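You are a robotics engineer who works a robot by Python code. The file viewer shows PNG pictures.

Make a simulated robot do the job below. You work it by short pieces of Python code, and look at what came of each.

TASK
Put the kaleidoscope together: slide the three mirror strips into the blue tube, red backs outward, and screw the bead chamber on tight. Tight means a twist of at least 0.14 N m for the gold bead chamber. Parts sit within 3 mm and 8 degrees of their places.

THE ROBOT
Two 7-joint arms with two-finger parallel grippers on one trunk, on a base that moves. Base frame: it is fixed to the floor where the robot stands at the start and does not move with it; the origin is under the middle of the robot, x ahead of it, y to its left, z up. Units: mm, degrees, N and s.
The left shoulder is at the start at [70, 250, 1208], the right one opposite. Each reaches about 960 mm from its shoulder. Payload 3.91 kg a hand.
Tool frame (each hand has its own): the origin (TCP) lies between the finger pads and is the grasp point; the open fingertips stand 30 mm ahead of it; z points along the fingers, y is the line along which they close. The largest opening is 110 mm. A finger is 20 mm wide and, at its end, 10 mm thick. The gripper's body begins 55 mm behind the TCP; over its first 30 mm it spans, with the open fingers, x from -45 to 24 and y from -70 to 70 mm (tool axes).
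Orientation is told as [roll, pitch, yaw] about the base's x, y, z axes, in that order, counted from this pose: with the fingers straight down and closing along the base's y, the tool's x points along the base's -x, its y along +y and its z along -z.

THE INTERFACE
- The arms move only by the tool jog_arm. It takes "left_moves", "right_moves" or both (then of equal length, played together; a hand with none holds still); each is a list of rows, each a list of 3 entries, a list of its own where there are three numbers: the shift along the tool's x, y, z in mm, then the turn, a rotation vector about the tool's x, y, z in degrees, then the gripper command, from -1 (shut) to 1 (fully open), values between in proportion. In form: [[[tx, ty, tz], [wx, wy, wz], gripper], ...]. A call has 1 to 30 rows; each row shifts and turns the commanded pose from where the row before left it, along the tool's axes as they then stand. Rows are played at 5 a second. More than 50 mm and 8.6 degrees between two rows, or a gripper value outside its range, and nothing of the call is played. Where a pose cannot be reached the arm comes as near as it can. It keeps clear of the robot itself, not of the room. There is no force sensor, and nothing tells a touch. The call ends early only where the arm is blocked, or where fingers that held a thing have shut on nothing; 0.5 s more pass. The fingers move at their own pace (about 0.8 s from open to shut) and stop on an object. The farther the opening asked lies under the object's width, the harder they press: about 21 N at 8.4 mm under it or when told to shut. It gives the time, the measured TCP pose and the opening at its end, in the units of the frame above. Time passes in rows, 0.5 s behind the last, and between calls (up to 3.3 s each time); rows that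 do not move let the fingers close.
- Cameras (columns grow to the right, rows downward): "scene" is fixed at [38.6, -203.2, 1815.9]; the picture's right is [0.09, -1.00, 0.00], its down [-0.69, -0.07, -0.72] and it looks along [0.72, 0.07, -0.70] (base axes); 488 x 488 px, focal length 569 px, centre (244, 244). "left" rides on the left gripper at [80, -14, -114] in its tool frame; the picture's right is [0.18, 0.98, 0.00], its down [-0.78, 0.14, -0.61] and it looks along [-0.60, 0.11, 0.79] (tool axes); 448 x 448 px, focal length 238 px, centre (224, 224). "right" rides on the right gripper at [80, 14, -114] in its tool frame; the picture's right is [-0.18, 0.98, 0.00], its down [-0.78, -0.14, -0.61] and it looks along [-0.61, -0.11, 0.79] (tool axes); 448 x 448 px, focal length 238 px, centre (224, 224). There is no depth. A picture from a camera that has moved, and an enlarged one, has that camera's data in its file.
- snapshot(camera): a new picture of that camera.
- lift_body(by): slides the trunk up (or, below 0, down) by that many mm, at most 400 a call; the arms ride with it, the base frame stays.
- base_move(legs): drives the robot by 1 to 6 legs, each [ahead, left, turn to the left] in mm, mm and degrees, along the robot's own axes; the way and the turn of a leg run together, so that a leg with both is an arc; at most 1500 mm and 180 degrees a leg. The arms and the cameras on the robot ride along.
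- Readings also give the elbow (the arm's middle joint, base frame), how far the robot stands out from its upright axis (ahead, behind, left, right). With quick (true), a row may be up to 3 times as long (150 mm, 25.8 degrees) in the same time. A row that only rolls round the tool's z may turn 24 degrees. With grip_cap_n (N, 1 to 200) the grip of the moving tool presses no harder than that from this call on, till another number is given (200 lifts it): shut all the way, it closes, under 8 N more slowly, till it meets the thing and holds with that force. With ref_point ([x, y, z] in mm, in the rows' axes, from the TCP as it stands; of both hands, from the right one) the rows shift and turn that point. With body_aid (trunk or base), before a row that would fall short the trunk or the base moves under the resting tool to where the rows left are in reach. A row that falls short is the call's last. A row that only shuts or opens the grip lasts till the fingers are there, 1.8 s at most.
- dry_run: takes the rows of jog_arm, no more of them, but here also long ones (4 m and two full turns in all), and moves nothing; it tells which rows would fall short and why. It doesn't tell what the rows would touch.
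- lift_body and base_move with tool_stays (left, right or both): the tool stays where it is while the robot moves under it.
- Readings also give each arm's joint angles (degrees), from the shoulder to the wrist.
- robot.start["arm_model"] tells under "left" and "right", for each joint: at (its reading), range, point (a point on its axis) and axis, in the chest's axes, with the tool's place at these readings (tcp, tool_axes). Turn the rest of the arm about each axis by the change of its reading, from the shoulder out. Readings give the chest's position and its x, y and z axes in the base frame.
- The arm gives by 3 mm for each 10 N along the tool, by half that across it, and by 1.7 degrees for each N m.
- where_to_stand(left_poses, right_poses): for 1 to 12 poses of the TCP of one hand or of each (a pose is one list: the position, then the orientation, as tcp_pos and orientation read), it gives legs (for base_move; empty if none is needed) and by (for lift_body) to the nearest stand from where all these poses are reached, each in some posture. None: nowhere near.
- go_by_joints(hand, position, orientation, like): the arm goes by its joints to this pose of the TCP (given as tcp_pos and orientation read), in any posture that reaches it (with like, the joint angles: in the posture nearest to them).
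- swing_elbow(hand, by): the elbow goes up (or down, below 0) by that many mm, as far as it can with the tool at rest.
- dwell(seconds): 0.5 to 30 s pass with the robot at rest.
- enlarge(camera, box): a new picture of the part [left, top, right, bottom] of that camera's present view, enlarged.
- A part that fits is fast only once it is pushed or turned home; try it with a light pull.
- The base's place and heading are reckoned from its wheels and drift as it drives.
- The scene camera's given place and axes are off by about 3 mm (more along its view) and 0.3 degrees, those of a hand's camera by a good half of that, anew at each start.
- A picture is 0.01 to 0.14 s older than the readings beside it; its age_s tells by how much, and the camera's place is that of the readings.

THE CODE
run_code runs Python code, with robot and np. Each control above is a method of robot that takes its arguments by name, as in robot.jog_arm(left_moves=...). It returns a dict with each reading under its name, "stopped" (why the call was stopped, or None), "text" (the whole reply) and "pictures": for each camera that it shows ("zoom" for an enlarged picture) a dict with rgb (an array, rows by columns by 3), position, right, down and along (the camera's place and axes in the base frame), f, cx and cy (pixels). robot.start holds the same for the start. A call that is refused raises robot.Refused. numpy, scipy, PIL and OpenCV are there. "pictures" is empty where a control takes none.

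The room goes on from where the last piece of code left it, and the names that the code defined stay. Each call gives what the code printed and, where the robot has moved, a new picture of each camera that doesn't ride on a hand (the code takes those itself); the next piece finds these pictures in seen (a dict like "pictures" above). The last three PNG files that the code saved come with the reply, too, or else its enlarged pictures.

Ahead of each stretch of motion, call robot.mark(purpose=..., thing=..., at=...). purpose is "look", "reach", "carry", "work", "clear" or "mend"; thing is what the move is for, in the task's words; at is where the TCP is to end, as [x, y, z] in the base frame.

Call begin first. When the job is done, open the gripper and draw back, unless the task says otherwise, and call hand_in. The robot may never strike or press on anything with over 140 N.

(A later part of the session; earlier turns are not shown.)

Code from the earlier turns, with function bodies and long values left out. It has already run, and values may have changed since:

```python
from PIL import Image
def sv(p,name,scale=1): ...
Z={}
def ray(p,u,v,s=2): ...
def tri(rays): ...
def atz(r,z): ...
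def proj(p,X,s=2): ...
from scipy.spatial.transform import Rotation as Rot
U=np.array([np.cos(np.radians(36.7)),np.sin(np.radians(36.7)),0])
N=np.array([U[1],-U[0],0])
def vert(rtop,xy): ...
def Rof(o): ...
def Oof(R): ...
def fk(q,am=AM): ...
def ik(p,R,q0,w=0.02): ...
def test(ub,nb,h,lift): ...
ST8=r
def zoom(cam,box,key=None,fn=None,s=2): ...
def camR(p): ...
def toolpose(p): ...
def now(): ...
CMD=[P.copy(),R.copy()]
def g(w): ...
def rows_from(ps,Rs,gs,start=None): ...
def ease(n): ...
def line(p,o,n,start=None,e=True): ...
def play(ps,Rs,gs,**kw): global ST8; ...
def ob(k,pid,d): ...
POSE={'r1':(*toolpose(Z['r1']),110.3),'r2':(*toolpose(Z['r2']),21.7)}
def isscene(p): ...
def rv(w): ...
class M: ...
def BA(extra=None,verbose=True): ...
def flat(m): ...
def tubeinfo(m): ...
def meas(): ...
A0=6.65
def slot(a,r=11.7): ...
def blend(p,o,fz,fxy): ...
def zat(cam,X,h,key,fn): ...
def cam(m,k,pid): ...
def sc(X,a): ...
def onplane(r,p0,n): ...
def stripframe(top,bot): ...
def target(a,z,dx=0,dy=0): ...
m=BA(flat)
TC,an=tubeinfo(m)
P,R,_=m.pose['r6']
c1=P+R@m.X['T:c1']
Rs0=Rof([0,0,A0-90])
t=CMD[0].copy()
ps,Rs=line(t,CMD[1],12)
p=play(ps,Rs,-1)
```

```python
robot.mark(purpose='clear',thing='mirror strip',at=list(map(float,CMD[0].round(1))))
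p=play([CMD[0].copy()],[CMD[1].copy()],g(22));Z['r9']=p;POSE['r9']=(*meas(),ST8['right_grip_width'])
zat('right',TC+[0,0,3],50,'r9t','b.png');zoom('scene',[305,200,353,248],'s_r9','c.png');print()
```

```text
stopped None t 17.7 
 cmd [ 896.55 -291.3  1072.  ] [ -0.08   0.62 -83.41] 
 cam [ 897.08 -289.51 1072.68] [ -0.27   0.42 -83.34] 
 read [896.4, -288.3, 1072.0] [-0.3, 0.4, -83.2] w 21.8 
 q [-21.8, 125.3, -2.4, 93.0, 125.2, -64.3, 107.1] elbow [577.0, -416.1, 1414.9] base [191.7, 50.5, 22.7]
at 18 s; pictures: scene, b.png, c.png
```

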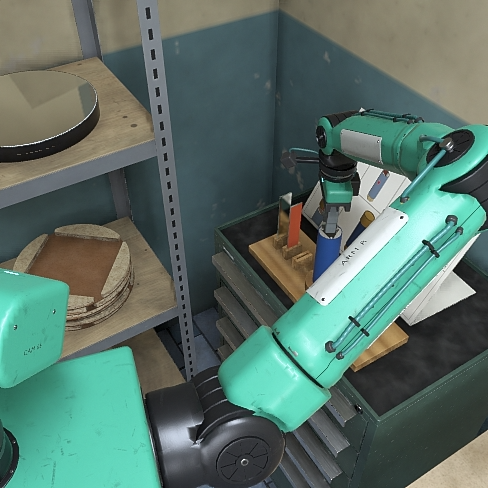

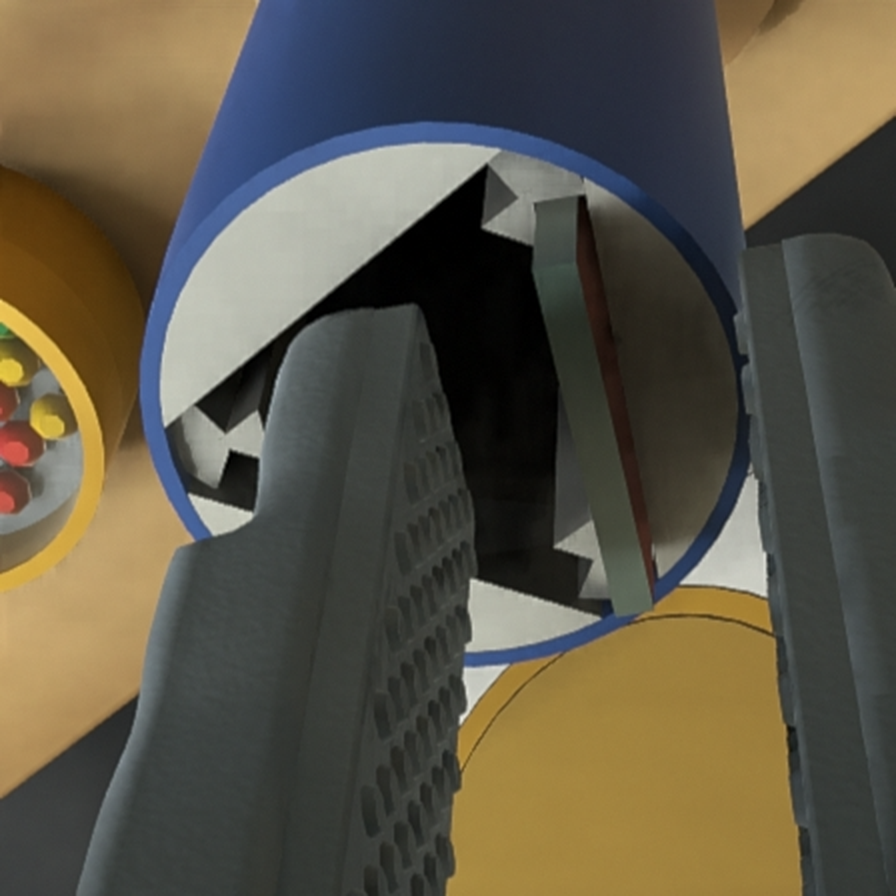

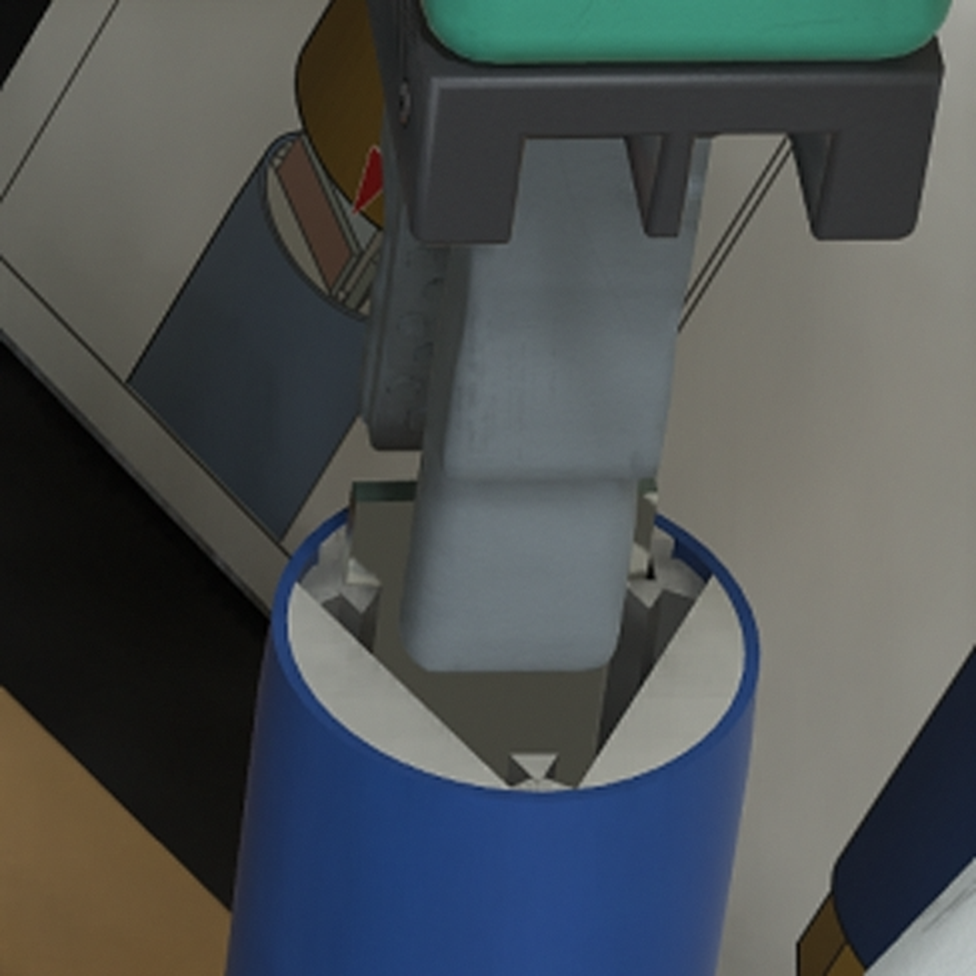

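```python
CMD[0],CMD[1]=meas()
def hop(p,o,zs,fxy):
    P,R=CMD;p=np.array(p,float);w=Rot.from_matrix(R.T@Rof(o)).as_rotvec()
    return [np.r_[(P+(p-P)*b)[:2],z] for z,b in zip(zs,fxy)],[R@Rot.from_rotvec(w*b).as_matrix() for b in fxy]
GB=m.X['Bb']+14.8*N+0.1*U;GB[2]=1045;GA=m.X['Ab']+14.8*N-0.1*U;GA[2]=1045;print(GB,GA)
ps,Rs=hop(GB,[0,0,-53.35],[1081,1091,1095,1093,1085,1074,1063,1054,1048,1045.5,1045],[0,.03,.2,.48,.76,.94,1,1,1,1,1])
robot.mark(purpose='reach',thing='mirror strip',at=list(map(float,GB.round(1))))
p=play(ps,Rs,g(22));Z['r10']=p;POSE['r10']=(*meas(),ST8['right_grip_width'])
zoom('right',[170,110,290,230],'r10f','b.png');zoom('scene',[280,185,350,255],'s_r10','c.png');sv(p,'a.png',2)
```

```text
[ 981.24 -220.76 1045.  ] [1013.49 -196.63 1045.  ]
stopped None t 20.4 
 cmd [ 981.24 -220.76 1045.  ] [  0.     0.   -53.35] 
 cam [ 981.49 -220.81 1045.34] [  0.27   0.21 -53.34] 
 read [981.9, -221.5, 1046.3] [0.4, 0.3, -53.3] w 21.8 
 q [-45.6, 130.9, 17.1, 77.3, 128.5, -65.0, 77.4] elbow [656.3, -351.1, 1381.4] base [191.7, 50.5, 22.7]
at 20 s; pictures: scene, b.png, c.png, a.png
```

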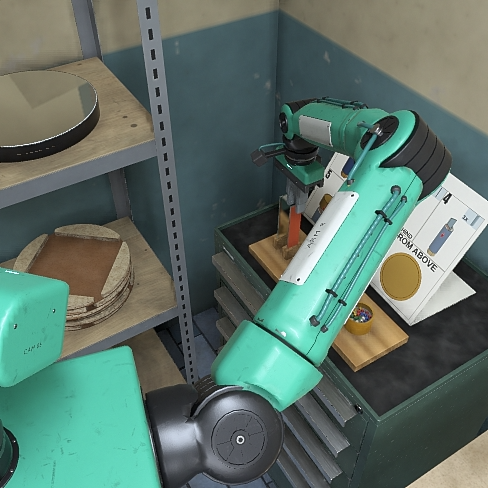

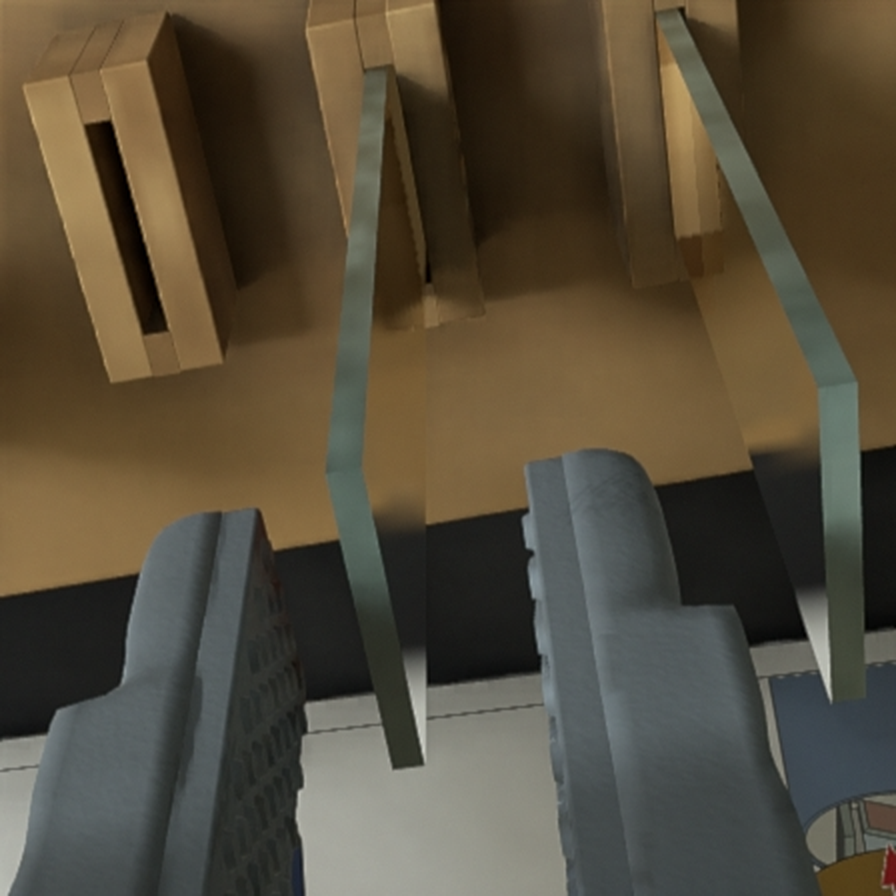

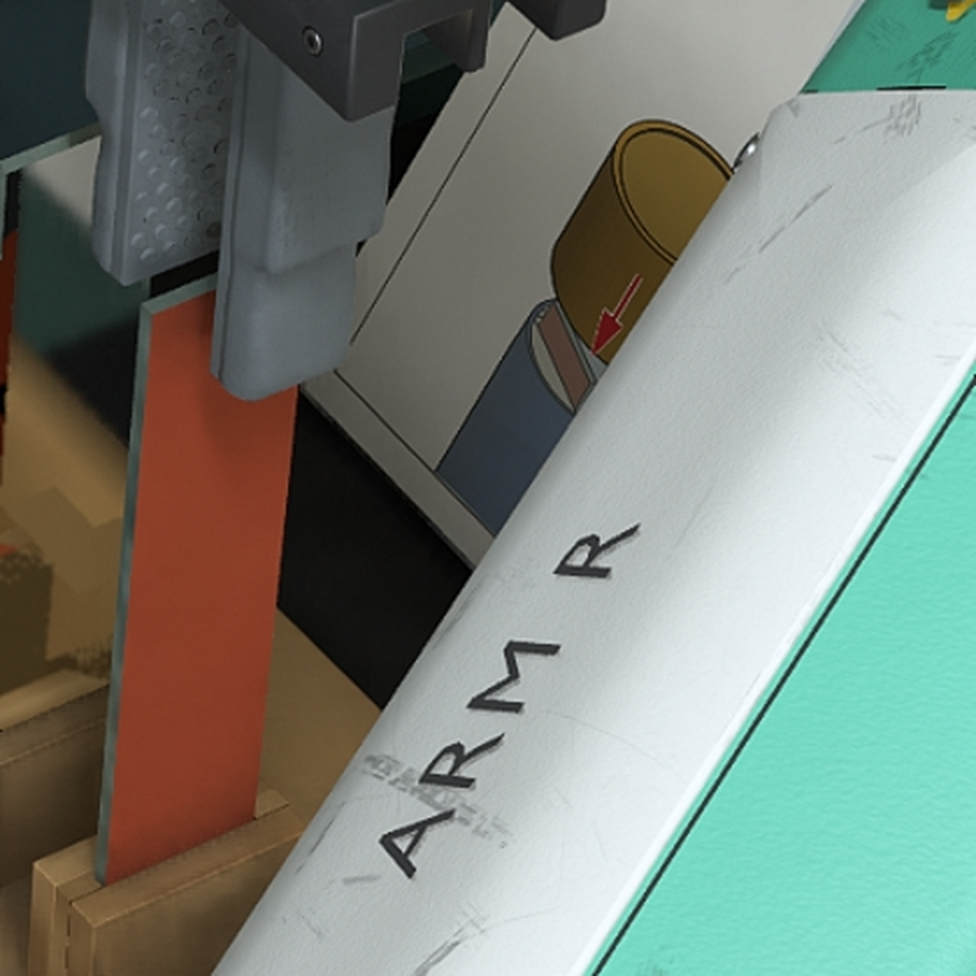

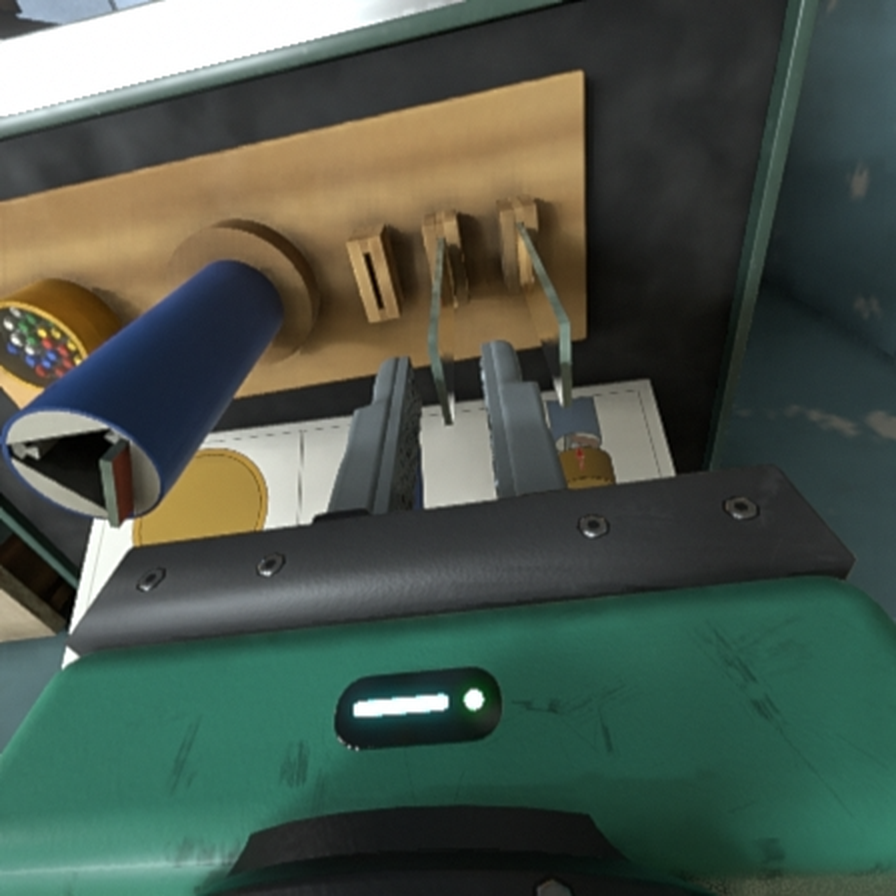

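```python
for k in ('r7','r8','r9'): POSE.pop(k)
ob('r10f','r10',dict(Bn=(344,472),Bf=(408,768),Bb=(375,69),An=(838,386),Af=(848,701),Ab=(668,12)))
ob('r10','r10',dict(bc2=(584,70)))
ob('s_r10','r10',{'T:s4':(313,41),'T:tipL':(124,284),'T:tipR':(211,370)})
m=BA(flat);P,R,_=m.pose['r10'];print(P,Oof(R))
for n in ['Bn','Bf','Bb']: print(n,R.T@(m.X[n]-P))
CMD[0],CMD[1]=P.copy(),R.copy()
off=R.T@((m.X['Bn']+m.X['Bf'])/2-P)
if abs(off[0])<1.5 and 18<off[2]<22.5:
    t=P+R@[0,0,off[2]-20.3]
    robot.mark(purpose='reach',thing='mirror strip',at=list(map(float,t.round(1))))
    p=play([t,t],[R,R],[g(14),-1]);Z['r11']=p
    zoom('right',[170,100,290,220],'r11f','b.png')
```

```text
cost 58.27616306229544 scene [-9.68  1.45  2.81  0.24 -0.05  0.04] mount [-1.24 -0.47  1.1  -0.04  0.04 -0.02] tip [ 0.13  0.87 -0.09]
{'r1': array([-0.13, -0.11,  0.06,  0.01,  0.07, -0.  ]), 'r2': array([-0.03,  0.4 , -0.31,  0.01,  0.  ,  0.  ]), 'r3': array([ 0.37, -0.35,  0.63, -0.1 ,  0.03, -0.01]), 'r5': array([-0.07, -0.09, -0.07,  0.02,  0.  , -0.  ]), 'r6': array([-0.23,  0.26, -0.22,  0.05,  0.02, -0.03]), 'r10': array([ 0.18, -0.12, -0.06, -0.01, -0.09,  0.04])}
  res r2t l6 [ 1.42 -7.85]
  res r5t l4 [ 0.73 -4.12]
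[ 981.87 -221.27 1045.76] [  0.4    0.19 -53.28]
Bn [16.28 -2.68 21.3 ]
Bf [-13.8   -2.74  21.25]
Bb [ 15.41  -1.51 147.26]
stopped None t 20.8 
 cmd [ 981.88 -221.27 1044.78] [  0.4    0.19 -53.28] 
 cam [ 982.84 -220.62 1045.53] [ -0.01  -0.09 -53.31] 
 read [981.9, -219.7, 1045.9] [0.1, -0.1, -53.4] w 2.3 
 q [-45.9, 131.2, 17.1, 77.1, 128.5, -65.1, 77.5] elbow [658.3, -345.3, 1381.2] base [191.7, 50.5, 22.7]
at 21 s; pictures: scene, b.png
```

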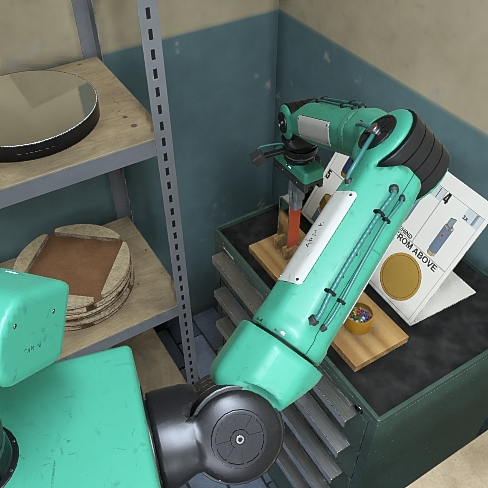

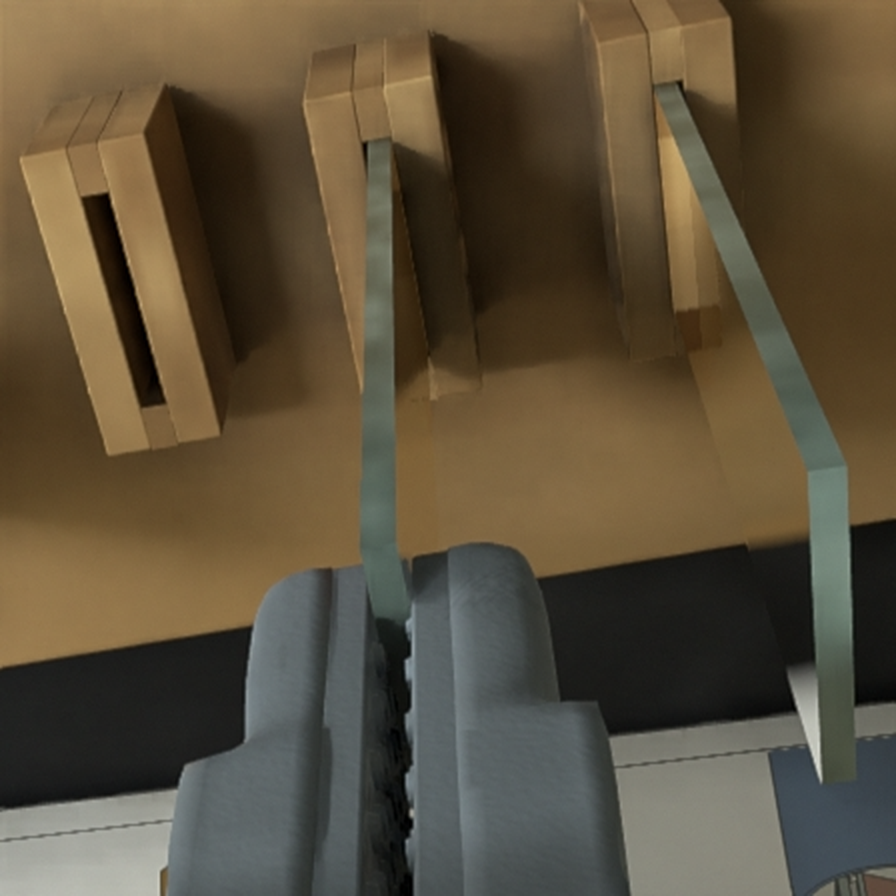

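```python
def handray(k,u,v):
    p=dict(Z[k]);p.update(position=m.pc,right=m.Rc[:,0],down=m.Rc[:,1],along=m.Rc[:,2]);return ray(p,u,v)
print(atz(handray('r11f',379,550),21),atz(handray('r11f',379,140),147))
print(atz(handray('r4f',383,585),17.5),atz(handray('r4f',393,158),143.5))
A1=A0-120
CMD[0],CMD[1]=meas()
t=slot(A1);t[2]=1228
ps,Rs=hop(t,[0,0,A1+90],[1051,1064,1083,1115,1153,1192,1222,1235,1237,1236,1233,1230,1228],[0,0,0,0,0,.03,.12,.3,.55,.78,.93,.99,1])
robot.mark(purpose='carry',thing='mirror strip',at=list(map(float,t.round(1))))
p=play(ps,Rs,-1);Z['r12']=p;POSE['r12']=(*meas(),2.2)
zat('right',TC+[0,0,8],32,'r12t','b.png');zoom('scene',[305,200,353,248],'s_r12','c.png');zoom('scene',[295,140,390,235],'s_r12b','a.png');zoom('right',[180,110,270,200],'r12f');print()
```

```text
[15.48  0.12 21.  ] [ 15.98  -1.04 147.  ]
[14.06  0.22 17.5 ] [ 14.21   0.61 143.5 ]
stopped None t 23.7 
 cmd [ 880.04 -303.15 1228.  ] [  0.     0.   -23.35] 
 cam [ 881.06 -304.79 1226.01] [  0.37   0.22 -23.23] 
 read [880.1, -304.9, 1227.0] [0.3, 0.2, -23.3] w 1.9 
 q [-8.9, 119.3, 10.4, 87.9, 119.2, -91.0, 49.3] elbow [535.6, -453.7, 1403.2] base [191.7, 50.5, 22.7]
at 24 s; pictures: scene, b.png, c.png, a.png
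```

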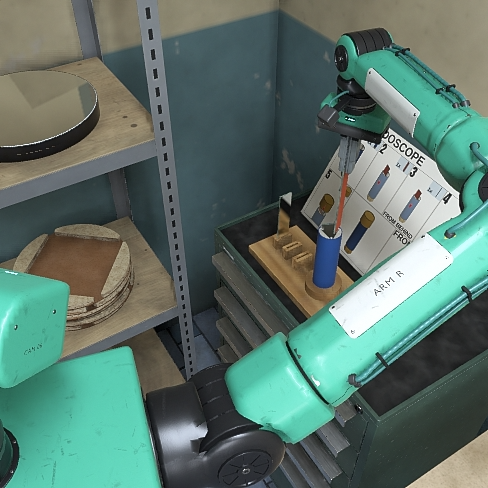

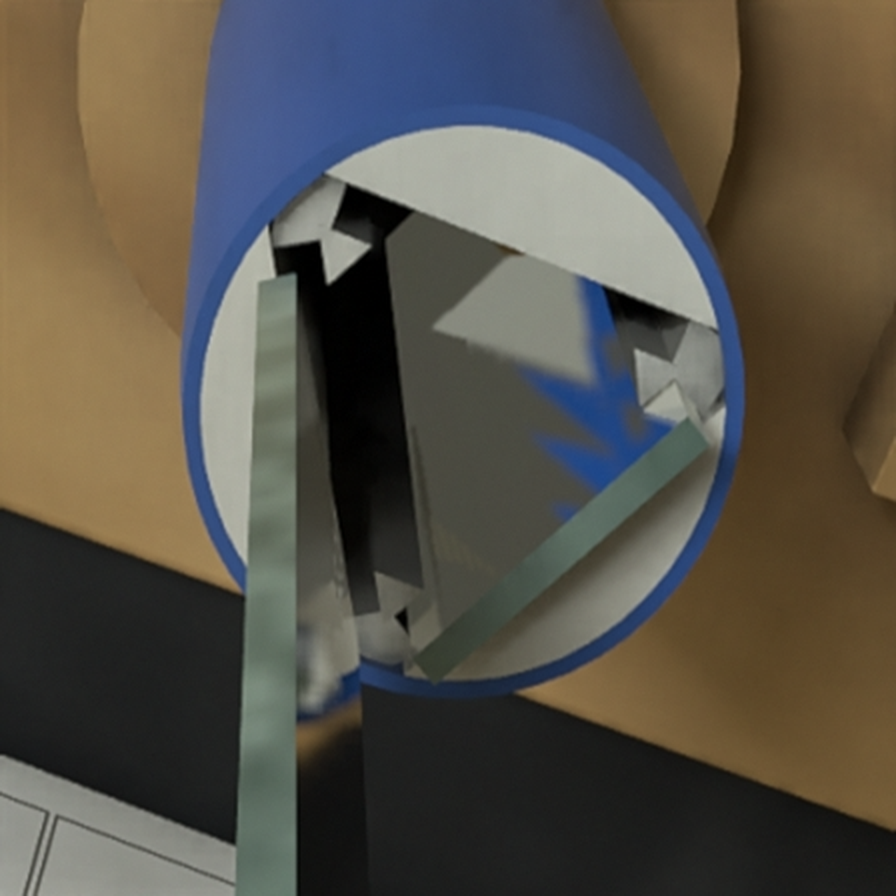

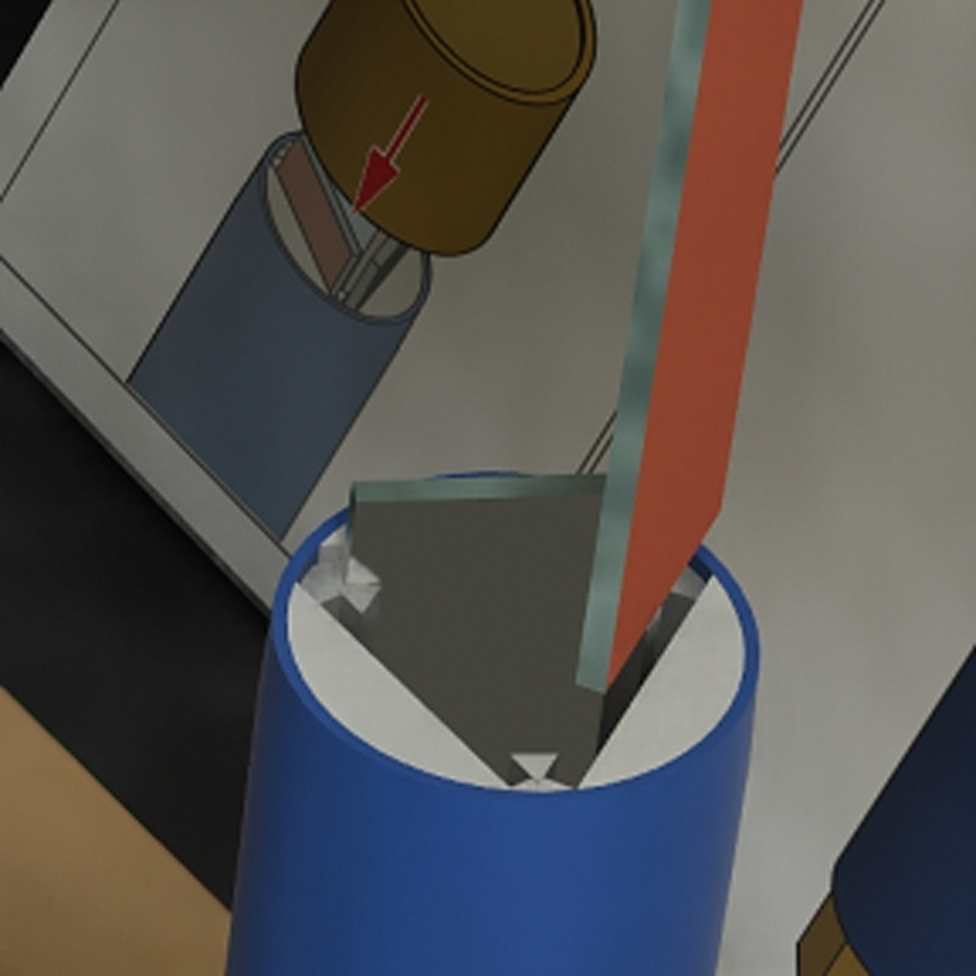

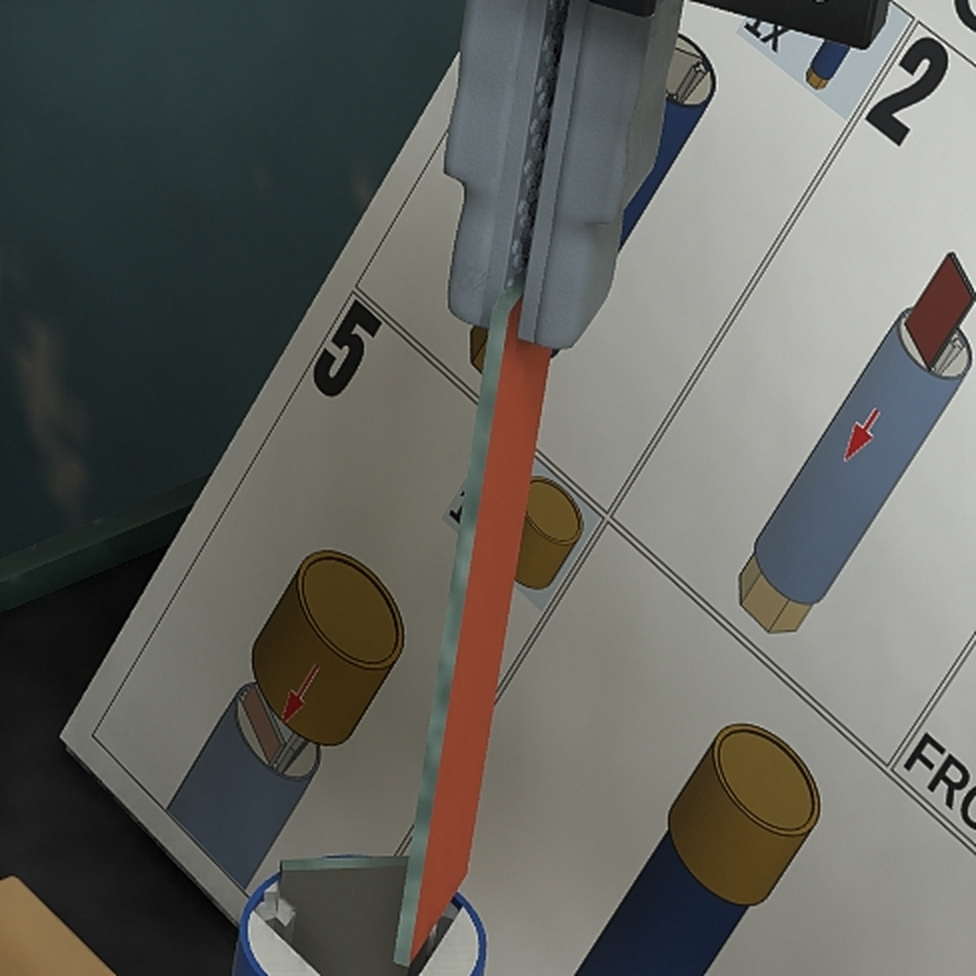

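```python
ob('r12t','r12',{'r2a':(329,285),'r2b':(372,245),'l4':(326,173),'l5':(718,330),'r3a':(635,349),'r1b':(374,571),'T:b1':(259,282),'T:b2':(296,275)})
ob('s_r12','r12',{'T:b1':(607,692),'T:b2':(576,684)})
ob('s_r12b','r12',{'T:bt':(499,311),'T:tipR':(519,341)});ob('r11f','r12',{'T:bt':(379,550)})
def flat2(m): return np.r_[flat(m),(m.X['T:b1'][2]-m.X['T:b2'][2])/.1,(m.X['T:b1'][2]-m.X['T:bt'][2]-154.8)/.4]
m=BA(flat2);TC,an=tubeinfo(m)
P,R,_=m.pose['r12'];print(P,Oof(R),sc(P,A1))
for n in ['T:b1','T:b2','T:bt']: print(n,m.X[n],sc(P+R@m.X[n],A1))
c1=P+R@m.X['T:b1'];print('far',sc(atz(ray(cam(m,'s_r12','r12'),720,511),c1[2]),A1))
for uv,n in [((712,576),'l2'),((558,755),'r2a'),((510,755),'r2b'),((296,583),'l5')]: print(n,atz(ray(cam(m,'s_r12','r12'),*uv),m.X[n][2])-m.X[n])
```

```text
cost 64.0744636603177 scene [-9.3   1.29  2.77  0.24 -0.04  0.06] mount [-1.11 -0.47  1.1  -0.02  0.06 -0.05] tip [ 0.29  0.88 -0.09]
{'r1': array([0.03, 0.05, 0.1 , 0.03, 0.07, 0.  ]), 'r2': array([ 0.08,  0.47, -0.32,  0.01, -0.01, -0.  ]), 'r3': array([ 0.47, -0.27,  0.64, -0.1 ,  0.03, -0.01]), 'r5': array([-0.  , -0.08, -0.09,  0.02, -0.01, -0.01]), 'r6': array([-0.16,  0.26, -0.24,  0.05,  0.01, -0.03]), 'r10': array([ 0.25, -0.03, -0.04, -0.02, -0.1 ,  0.03]), 'r12': array([-0.62, -0.4 , -0.03, -0.04,  0.05,  0.05])}
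  res r2t l6 [ 1.47 -7.84]
  res r5t l4 [ 0.65 -3.92]
tube [ 884.67 -292.13 1039.49]
 normal 6.64 wall 13.78 len 35.05 ribs 9.59 9.73 24.02 -1.96
 normal -113.3 wall 13.75 len 35.41 ribs 9.68 9.74 24.04 -1.96
 normal 126.69 wall 13.87 len 35.12 ribs 9.55 9.63 24.0 -2.01
[ 879.96 -305.25 1226.48] [  0.28   0.24 -23.21] [  0.87  13.91 186.99]
T:b1 [ 16.23  -1.64 175.15] [-16.1   14.73  11.9 ]
T:b2 [ 16.32   1.42 175.17] [-16.19  11.67  11.9 ]
T:bt [15.99  0.25 20.39] [-15.21  13.59 166.67]
far [13.76 14.53 11.9 ]
l2 [-0.3  0.2  0. ]
r2a [-0.08  0.22  0.  ]
r2b [0.02 0.24 0.  ]
l5 [-0.15  0.21  0.  ]
at 24 s; pictures: none, as the robot has not moved
```

```python
DT=np.array([-0.1,0.2,0])
bot=(m.X['T:b1']+m.X['T:b2'])/2-[15,0,0];top=m.X['T:bt']-[15,0,0];top[1]=0.1
SB,SR=stripframe(top,bot)
def target(a,z,flip=False,dx=0,dy=0):
    Rs=Rof([0,0,a-90]);Rt=Rof([0,0,a+90 if flip else a-90])@SR.T;return TC+DT+Rs@[dx,11.72+dy,-z]-Rt@SB,Rt
CMD[0],CMD[1]=P.copy(),R.copy()
t,Rt=target(A1,1.8,True)
robot.mark(purpose='carry',thing='mirror strip',at=list(map(float,t.round(1))))
ps,Rs=blend(t,Oof(Rt),[.1,.35,.7,.93,1],[.5,.9,1,1,1]);p=play(ps,Rs,-1);Z['r13']=p;POSE['r13']=(*meas(),2.2)
zat('right',TC+[0,0,3],28,'r13t','b.png');zoom('scene',[305,200,353,248],'s_r13','c.png');print()
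```

```text
stopped None t 25.0 
 cmd [ 880.75 -303.19 1216.45] [  0.08  -0.1  -23.35] 
 cam [ 880.36 -303.31 1217.92] [ -0.03  -0.44 -23.21] 
 read [879.3, -303.6, 1217.8] [0.1, -0.3, -23.3] w 1.9 
 q [-9.1, 119.0, 10.0, 88.9, 118.3, -89.7, 50.0] elbow [537.5, -455.2, 1396.4] base [191.7, 50.5, 22.7]
at 25 s; pictures: scene, b.png, c.png
```

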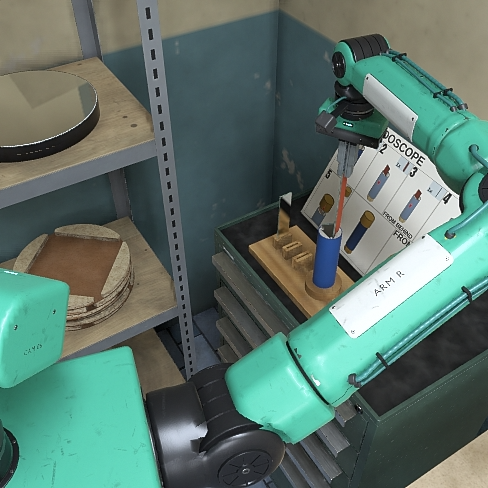

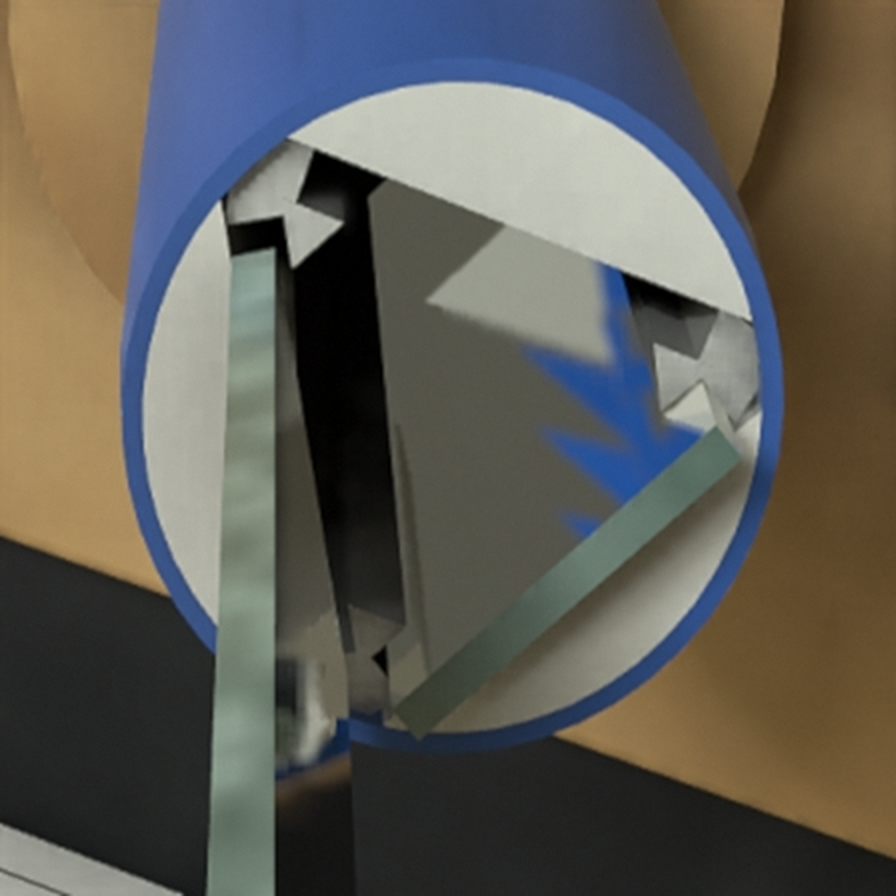

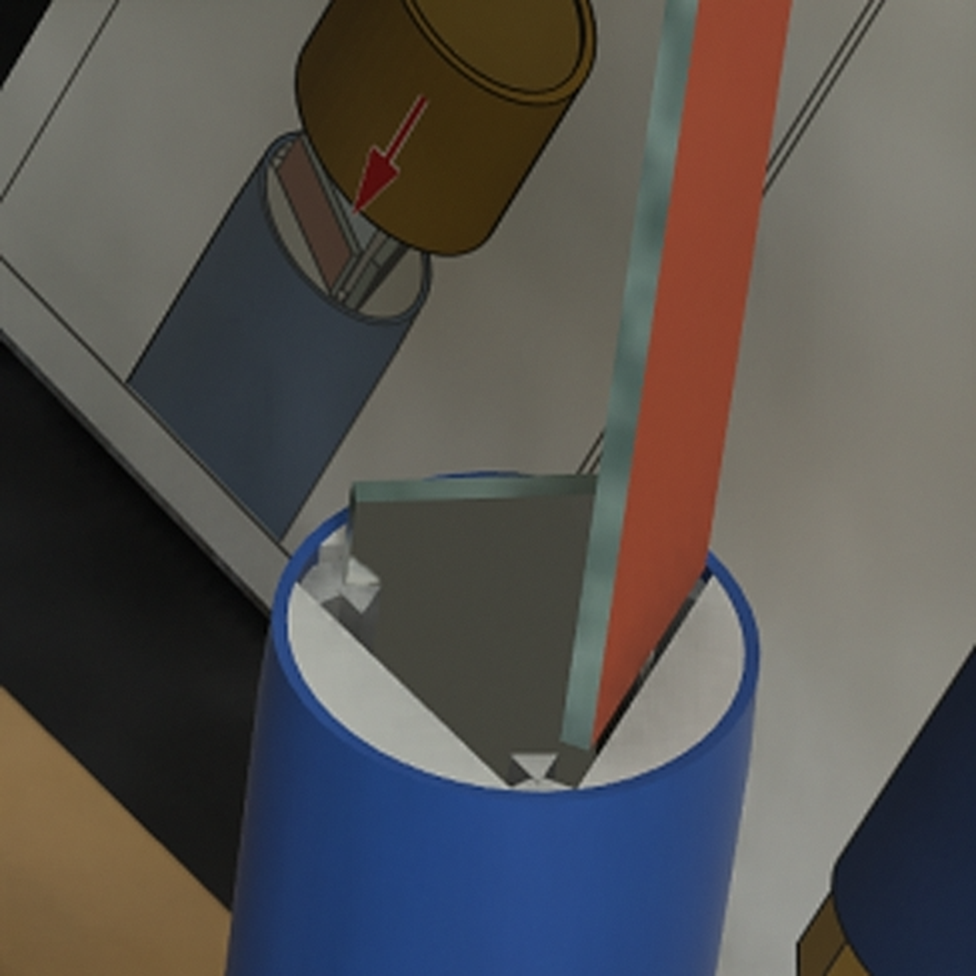

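```python
ob('r13t','r13',{'r2a':(293,269),'r2b':(345,223),'l4':(287,139),'l5':(752,321),'r3a':(653,343),'r1b':(347,603),'T:b1':(232,257),'T:b2':(276,248)})
ob('s_r13','r13',{'T:b1':(591,749),'T:b2':(561,740)})
m=BA(flat2);TC,an=tubeinfo(m)
P,R,_=m.pose['r13'];print(P,Oof(R),sc(P-DT,A1))
for n in ['T:b1','T:b2','T:bt']: print(n,m.X[n],sc(P+R@m.X[n]-DT,A1))
c1=P+R@m.X['T:b1']
for uv in [(591,749),(561,740),(705,566)]: print('scene',sc(atz(ray(cam(m,'s_r13','r13'),*uv),c1[2])-DT,A1))
for uv in [(232,257),(276,248)]: print('hand',sc(atz(ray(cam(m,'r13t','r13'),*uv),c1[2]),A1))
for uv,z in [((222,201),0),((229,225),-2),((284,216),-2),((293,269),-2)]: print('hand slot',sc(atz(ray(cam(m,'r13t','r13'),*uv),TC[2]+z),A1))
```

```text
cost 68.87245340087516 scene [-9.4   1.48  2.99  0.23 -0.04  0.05] mount [-1.13 -0.46  1.08 -0.03  0.04 -0.04] tip [ 0.21  0.89 -0.09]
{'r1': array([-0.02,  0.03,  0.13,  0.02,  0.08, -0.  ]), 'r2': array([ 0.02,  0.45, -0.3 ,  0.02, -0.  , -0.01]), 'r3': array([ 0.42, -0.29,  0.66, -0.1 ,  0.03, -0.02]), 'r5': array([-0.04, -0.06, -0.09,  0.02, -0.  , -0.01]), 'r6': array([-0.2 ,  0.29, -0.25,  0.05,  0.01, -0.04]), 'r10': array([ 0.21, -0.05, -0.02, -0.01, -0.09,  0.04]), 'r12': array([-0.77, -0.41,  0.2 , -0.04,  0.06,  0.06]), 'r13': array([ 0.37,  0.03, -0.3 , -0.01, -0.06,  0.  ])}
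  res r2t l6 [ 1.5  -7.84]
tube [ 884.64 -292.21 1039.52]
 normal 6.63 wall 13.78 len 35.06 ribs 9.6 9.73 24.02 -1.96
 normal -113.32 wall 13.75 len 35.42 ribs 9.69 9.71 23.99 -1.96
 normal 126.7 wall 13.86 len 35.17 ribs 9.58 9.64 23.96 -2.0
[ 880.2  -303.42 1217.56] [  0.05  -0.43 -23.25] [  0.54  12.2  178.04]
T:b1 [ 16.14  -1.62 175.38] [-14.28  13.68   2.55]
T:b2 [ 16.21   1.48 175.4 ] [-14.35  10.58   2.53]
T:bt [15.82  0.25 20.59] [-15.13  11.96 157.34]
scene [-14.33  13.65   2.55]
scene [-14.54  10.58   2.55]
scene [15.78 13.47  2.55]
hand [-14.52  13.53   2.55]
hand [-14.55  10.39   2.55]
hand slot [-17.66  13.68  -0.  ]
hand slot [-15.6   13.59  -2.  ]
hand slot [-15.49   9.64  -2.  ]
hand slot [-11.93   9.62  -2.  ]
at 25 s; pictures: none, as the robot has not moved
```

```python
CMD[0],CMD[1]=P.copy(),R.copy()
Rs0=Rof([0,0,A1-90])
ps=[P+Rs0@[-0.6,-0.4,d] for d in (0.6,2,3.7,5.7,8.5,12)]
robot.mark(purpose='work',thing='mirror strip',at=list(map(float,ps[-1].round(1))))
p=play(ps,[R]*6,-1);Z['r14']=p
zat('right',TC+[0,0,3],28,'r14t','b.png');zoom('scene',[305,200,353,248],'s_r14','c.png');zoom('right',[180,110,270,200],'r14f')
Image.fromarray(np.hstack([Z['r12f']['rgb'],Z['r14f']['rgb']]).astype('uint8')).save('a.png')
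```

```text
stopped None t 26.5 
 cmd [ 879.81 -302.81 1205.56] [  0.05  -0.43 -23.25] 
 cam [ 881.2  -302.09 1203.8 ] [  0.1   -0.45 -23.31] 
 read [880.0, -302.7, 1204.5] [0.1, -0.3, -23.4] w 1.9 
 q [-9.3, 118.2, 9.5, 90.0, 117.5, -88.6, 50.6] elbow [535.6, -454.0, 1392.5] base [191.7, 50.5, 22.7]
at 27 s; pictures: scene, b.png, c.png, a.png
```

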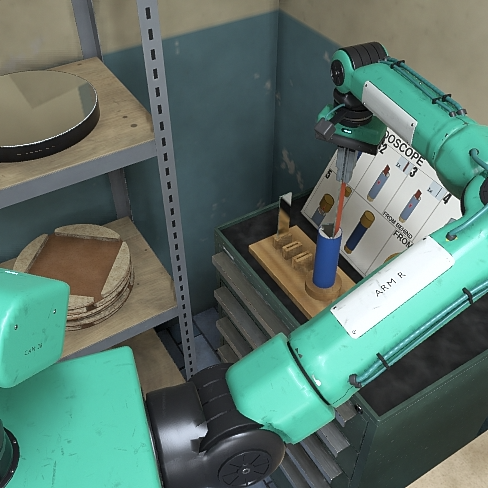

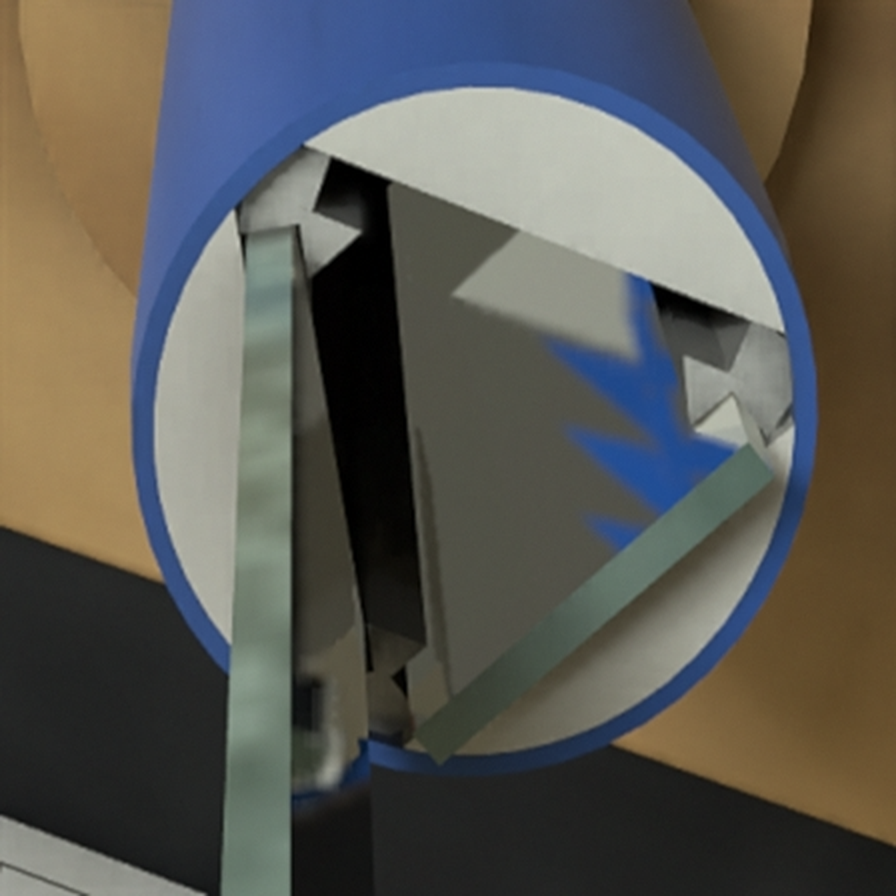

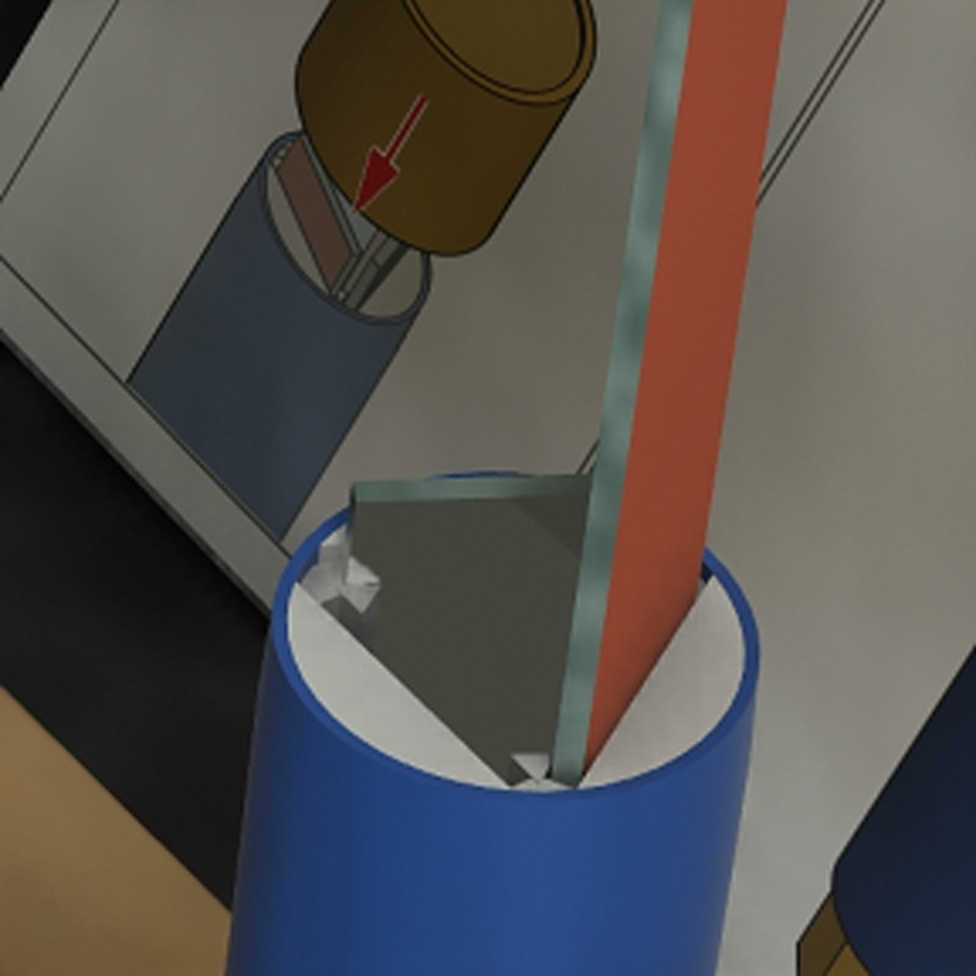

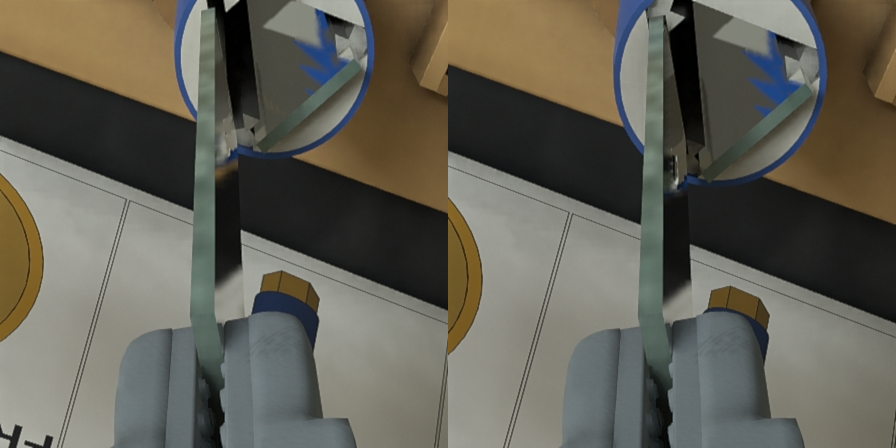

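```python
bot=(m.X['T:b1']+m.X['T:b2'])/2-[15,0,0];top=m.X['T:bt']-[15,0,0];top[1]=0.1
SB,SR=stripframe(top,bot)
t,Rt=target(A1,0,True);t[2]=1080.0
robot.mark(purpose='work',thing='mirror strip',at=list(map(float,t.round(1))))
ps,Rs=line(t,Rt,12);p=play(ps,Rs,-1);Z['r15']=p
zat('right',TC+[0,0,3],50,'r15t','b.png');zoom('scene',[305,200,353,248],'s_r15','c.png');print()
```

```text
stopped None t 29.3 
 cmd [ 880.56 -303.19 1080.  ] [  0.06  -0.13 -23.35] 
 cam [ 879.55 -302.66 1079.22] [  0.27  -0.13 -23.32] 
 read [877.6, -303.5, 1079.5] [0.3, -0.1, -23.2] w 1.9 
 q [-15.4, 112.0, 4.8, 96.2, 110.3, -76.4, 53.8] elbow [553.6, -470.4, 1349.5] base [191.7, 50.5, 22.7]
at 29 s; pictures: scene, b.png, c.png
```

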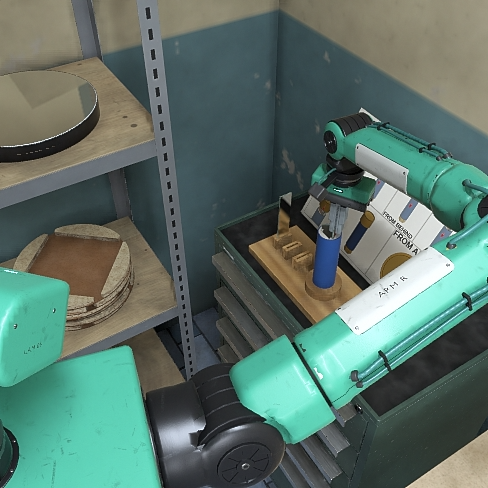

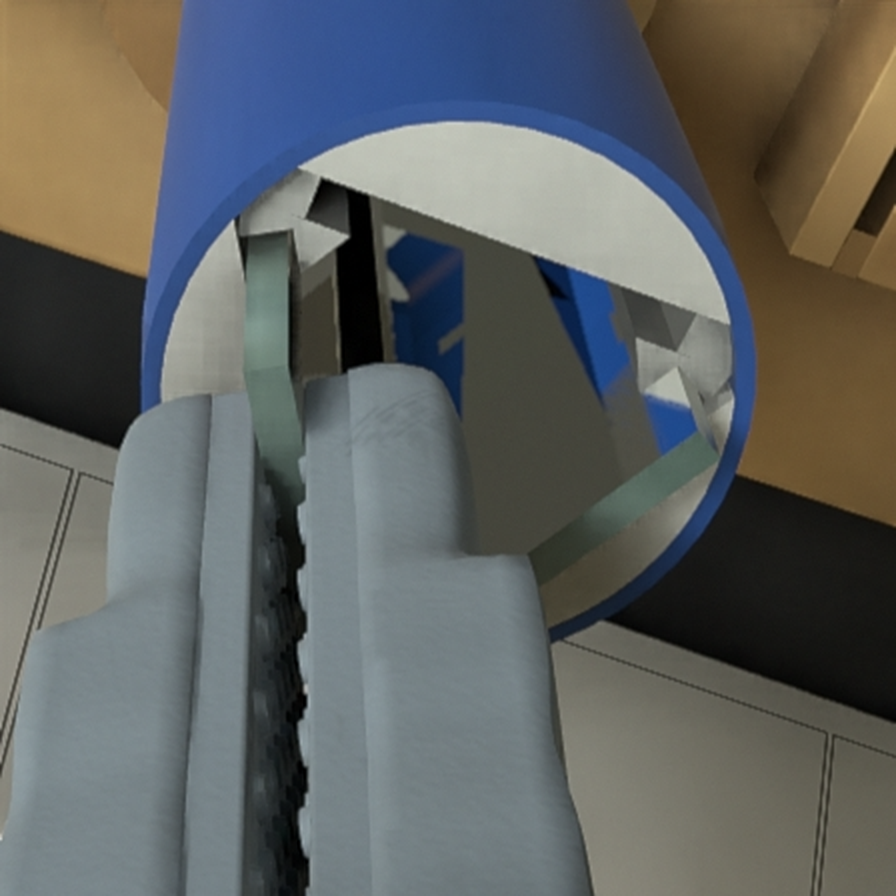

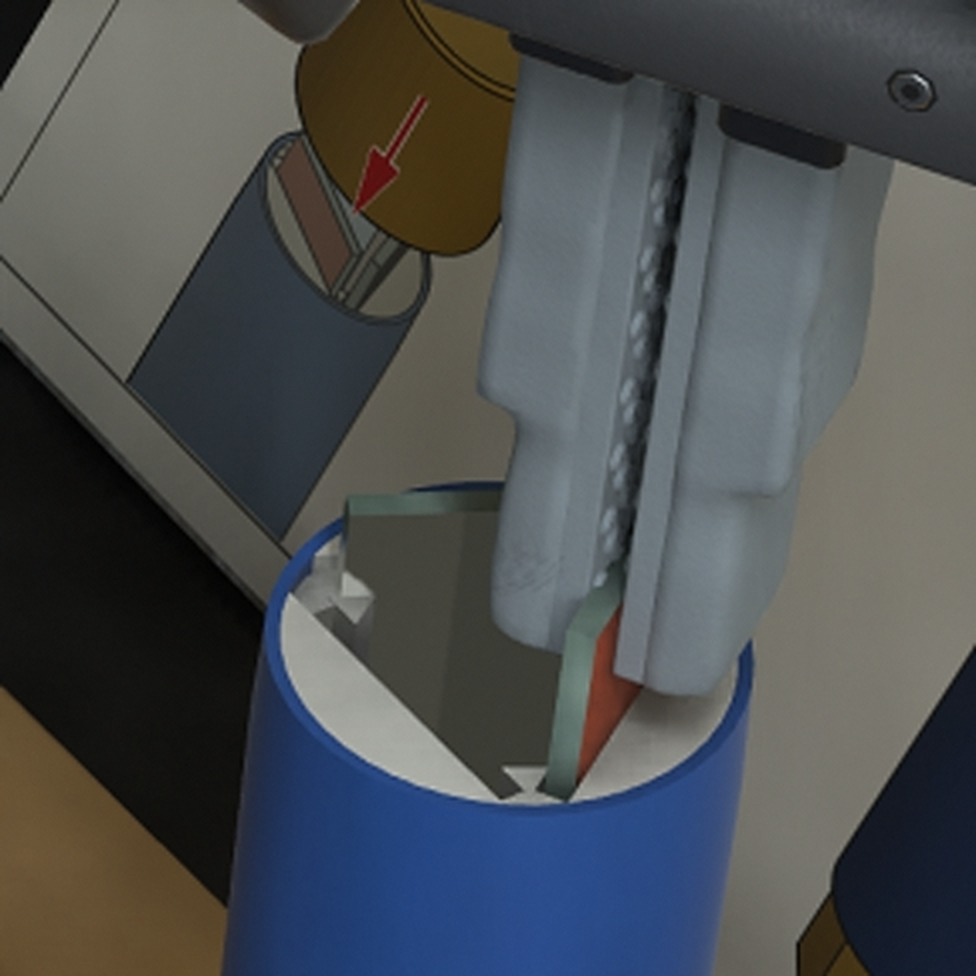

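```python
robot.mark(purpose='clear',thing='mirror strip',at=list(map(float,CMD[0].round(1))))
p=play([CMD[0]+[0.5,0,0.5]],[CMD[1].copy()],g(22));Z['r16']=p
zat('right',TC+[0,0,3],50,'r16t','b.png');zoom('scene',[305,200,353,248],'s_r16','c.png');print()
```

```text
stopped None t 30.0 
 cmd [ 881.06 -303.19 1080.5 ] [  0.06  -0.13 -23.35] 
 cam [ 879.47 -301.79 1079.21] [  0.3   -0.06 -23.27] 
 read [879.1, -302.3, 1080.0] [0.3, 0.0, -23.2] w 21.8 
 q [-15.6, 112.0, 5.0, 96.0, 110.4, -76.5, 53.7] elbow [550.4, -469.1, 1350.7] base [191.7, 50.5, 22.7]
at 30 s; pictures: scene, b.png, c.png
```

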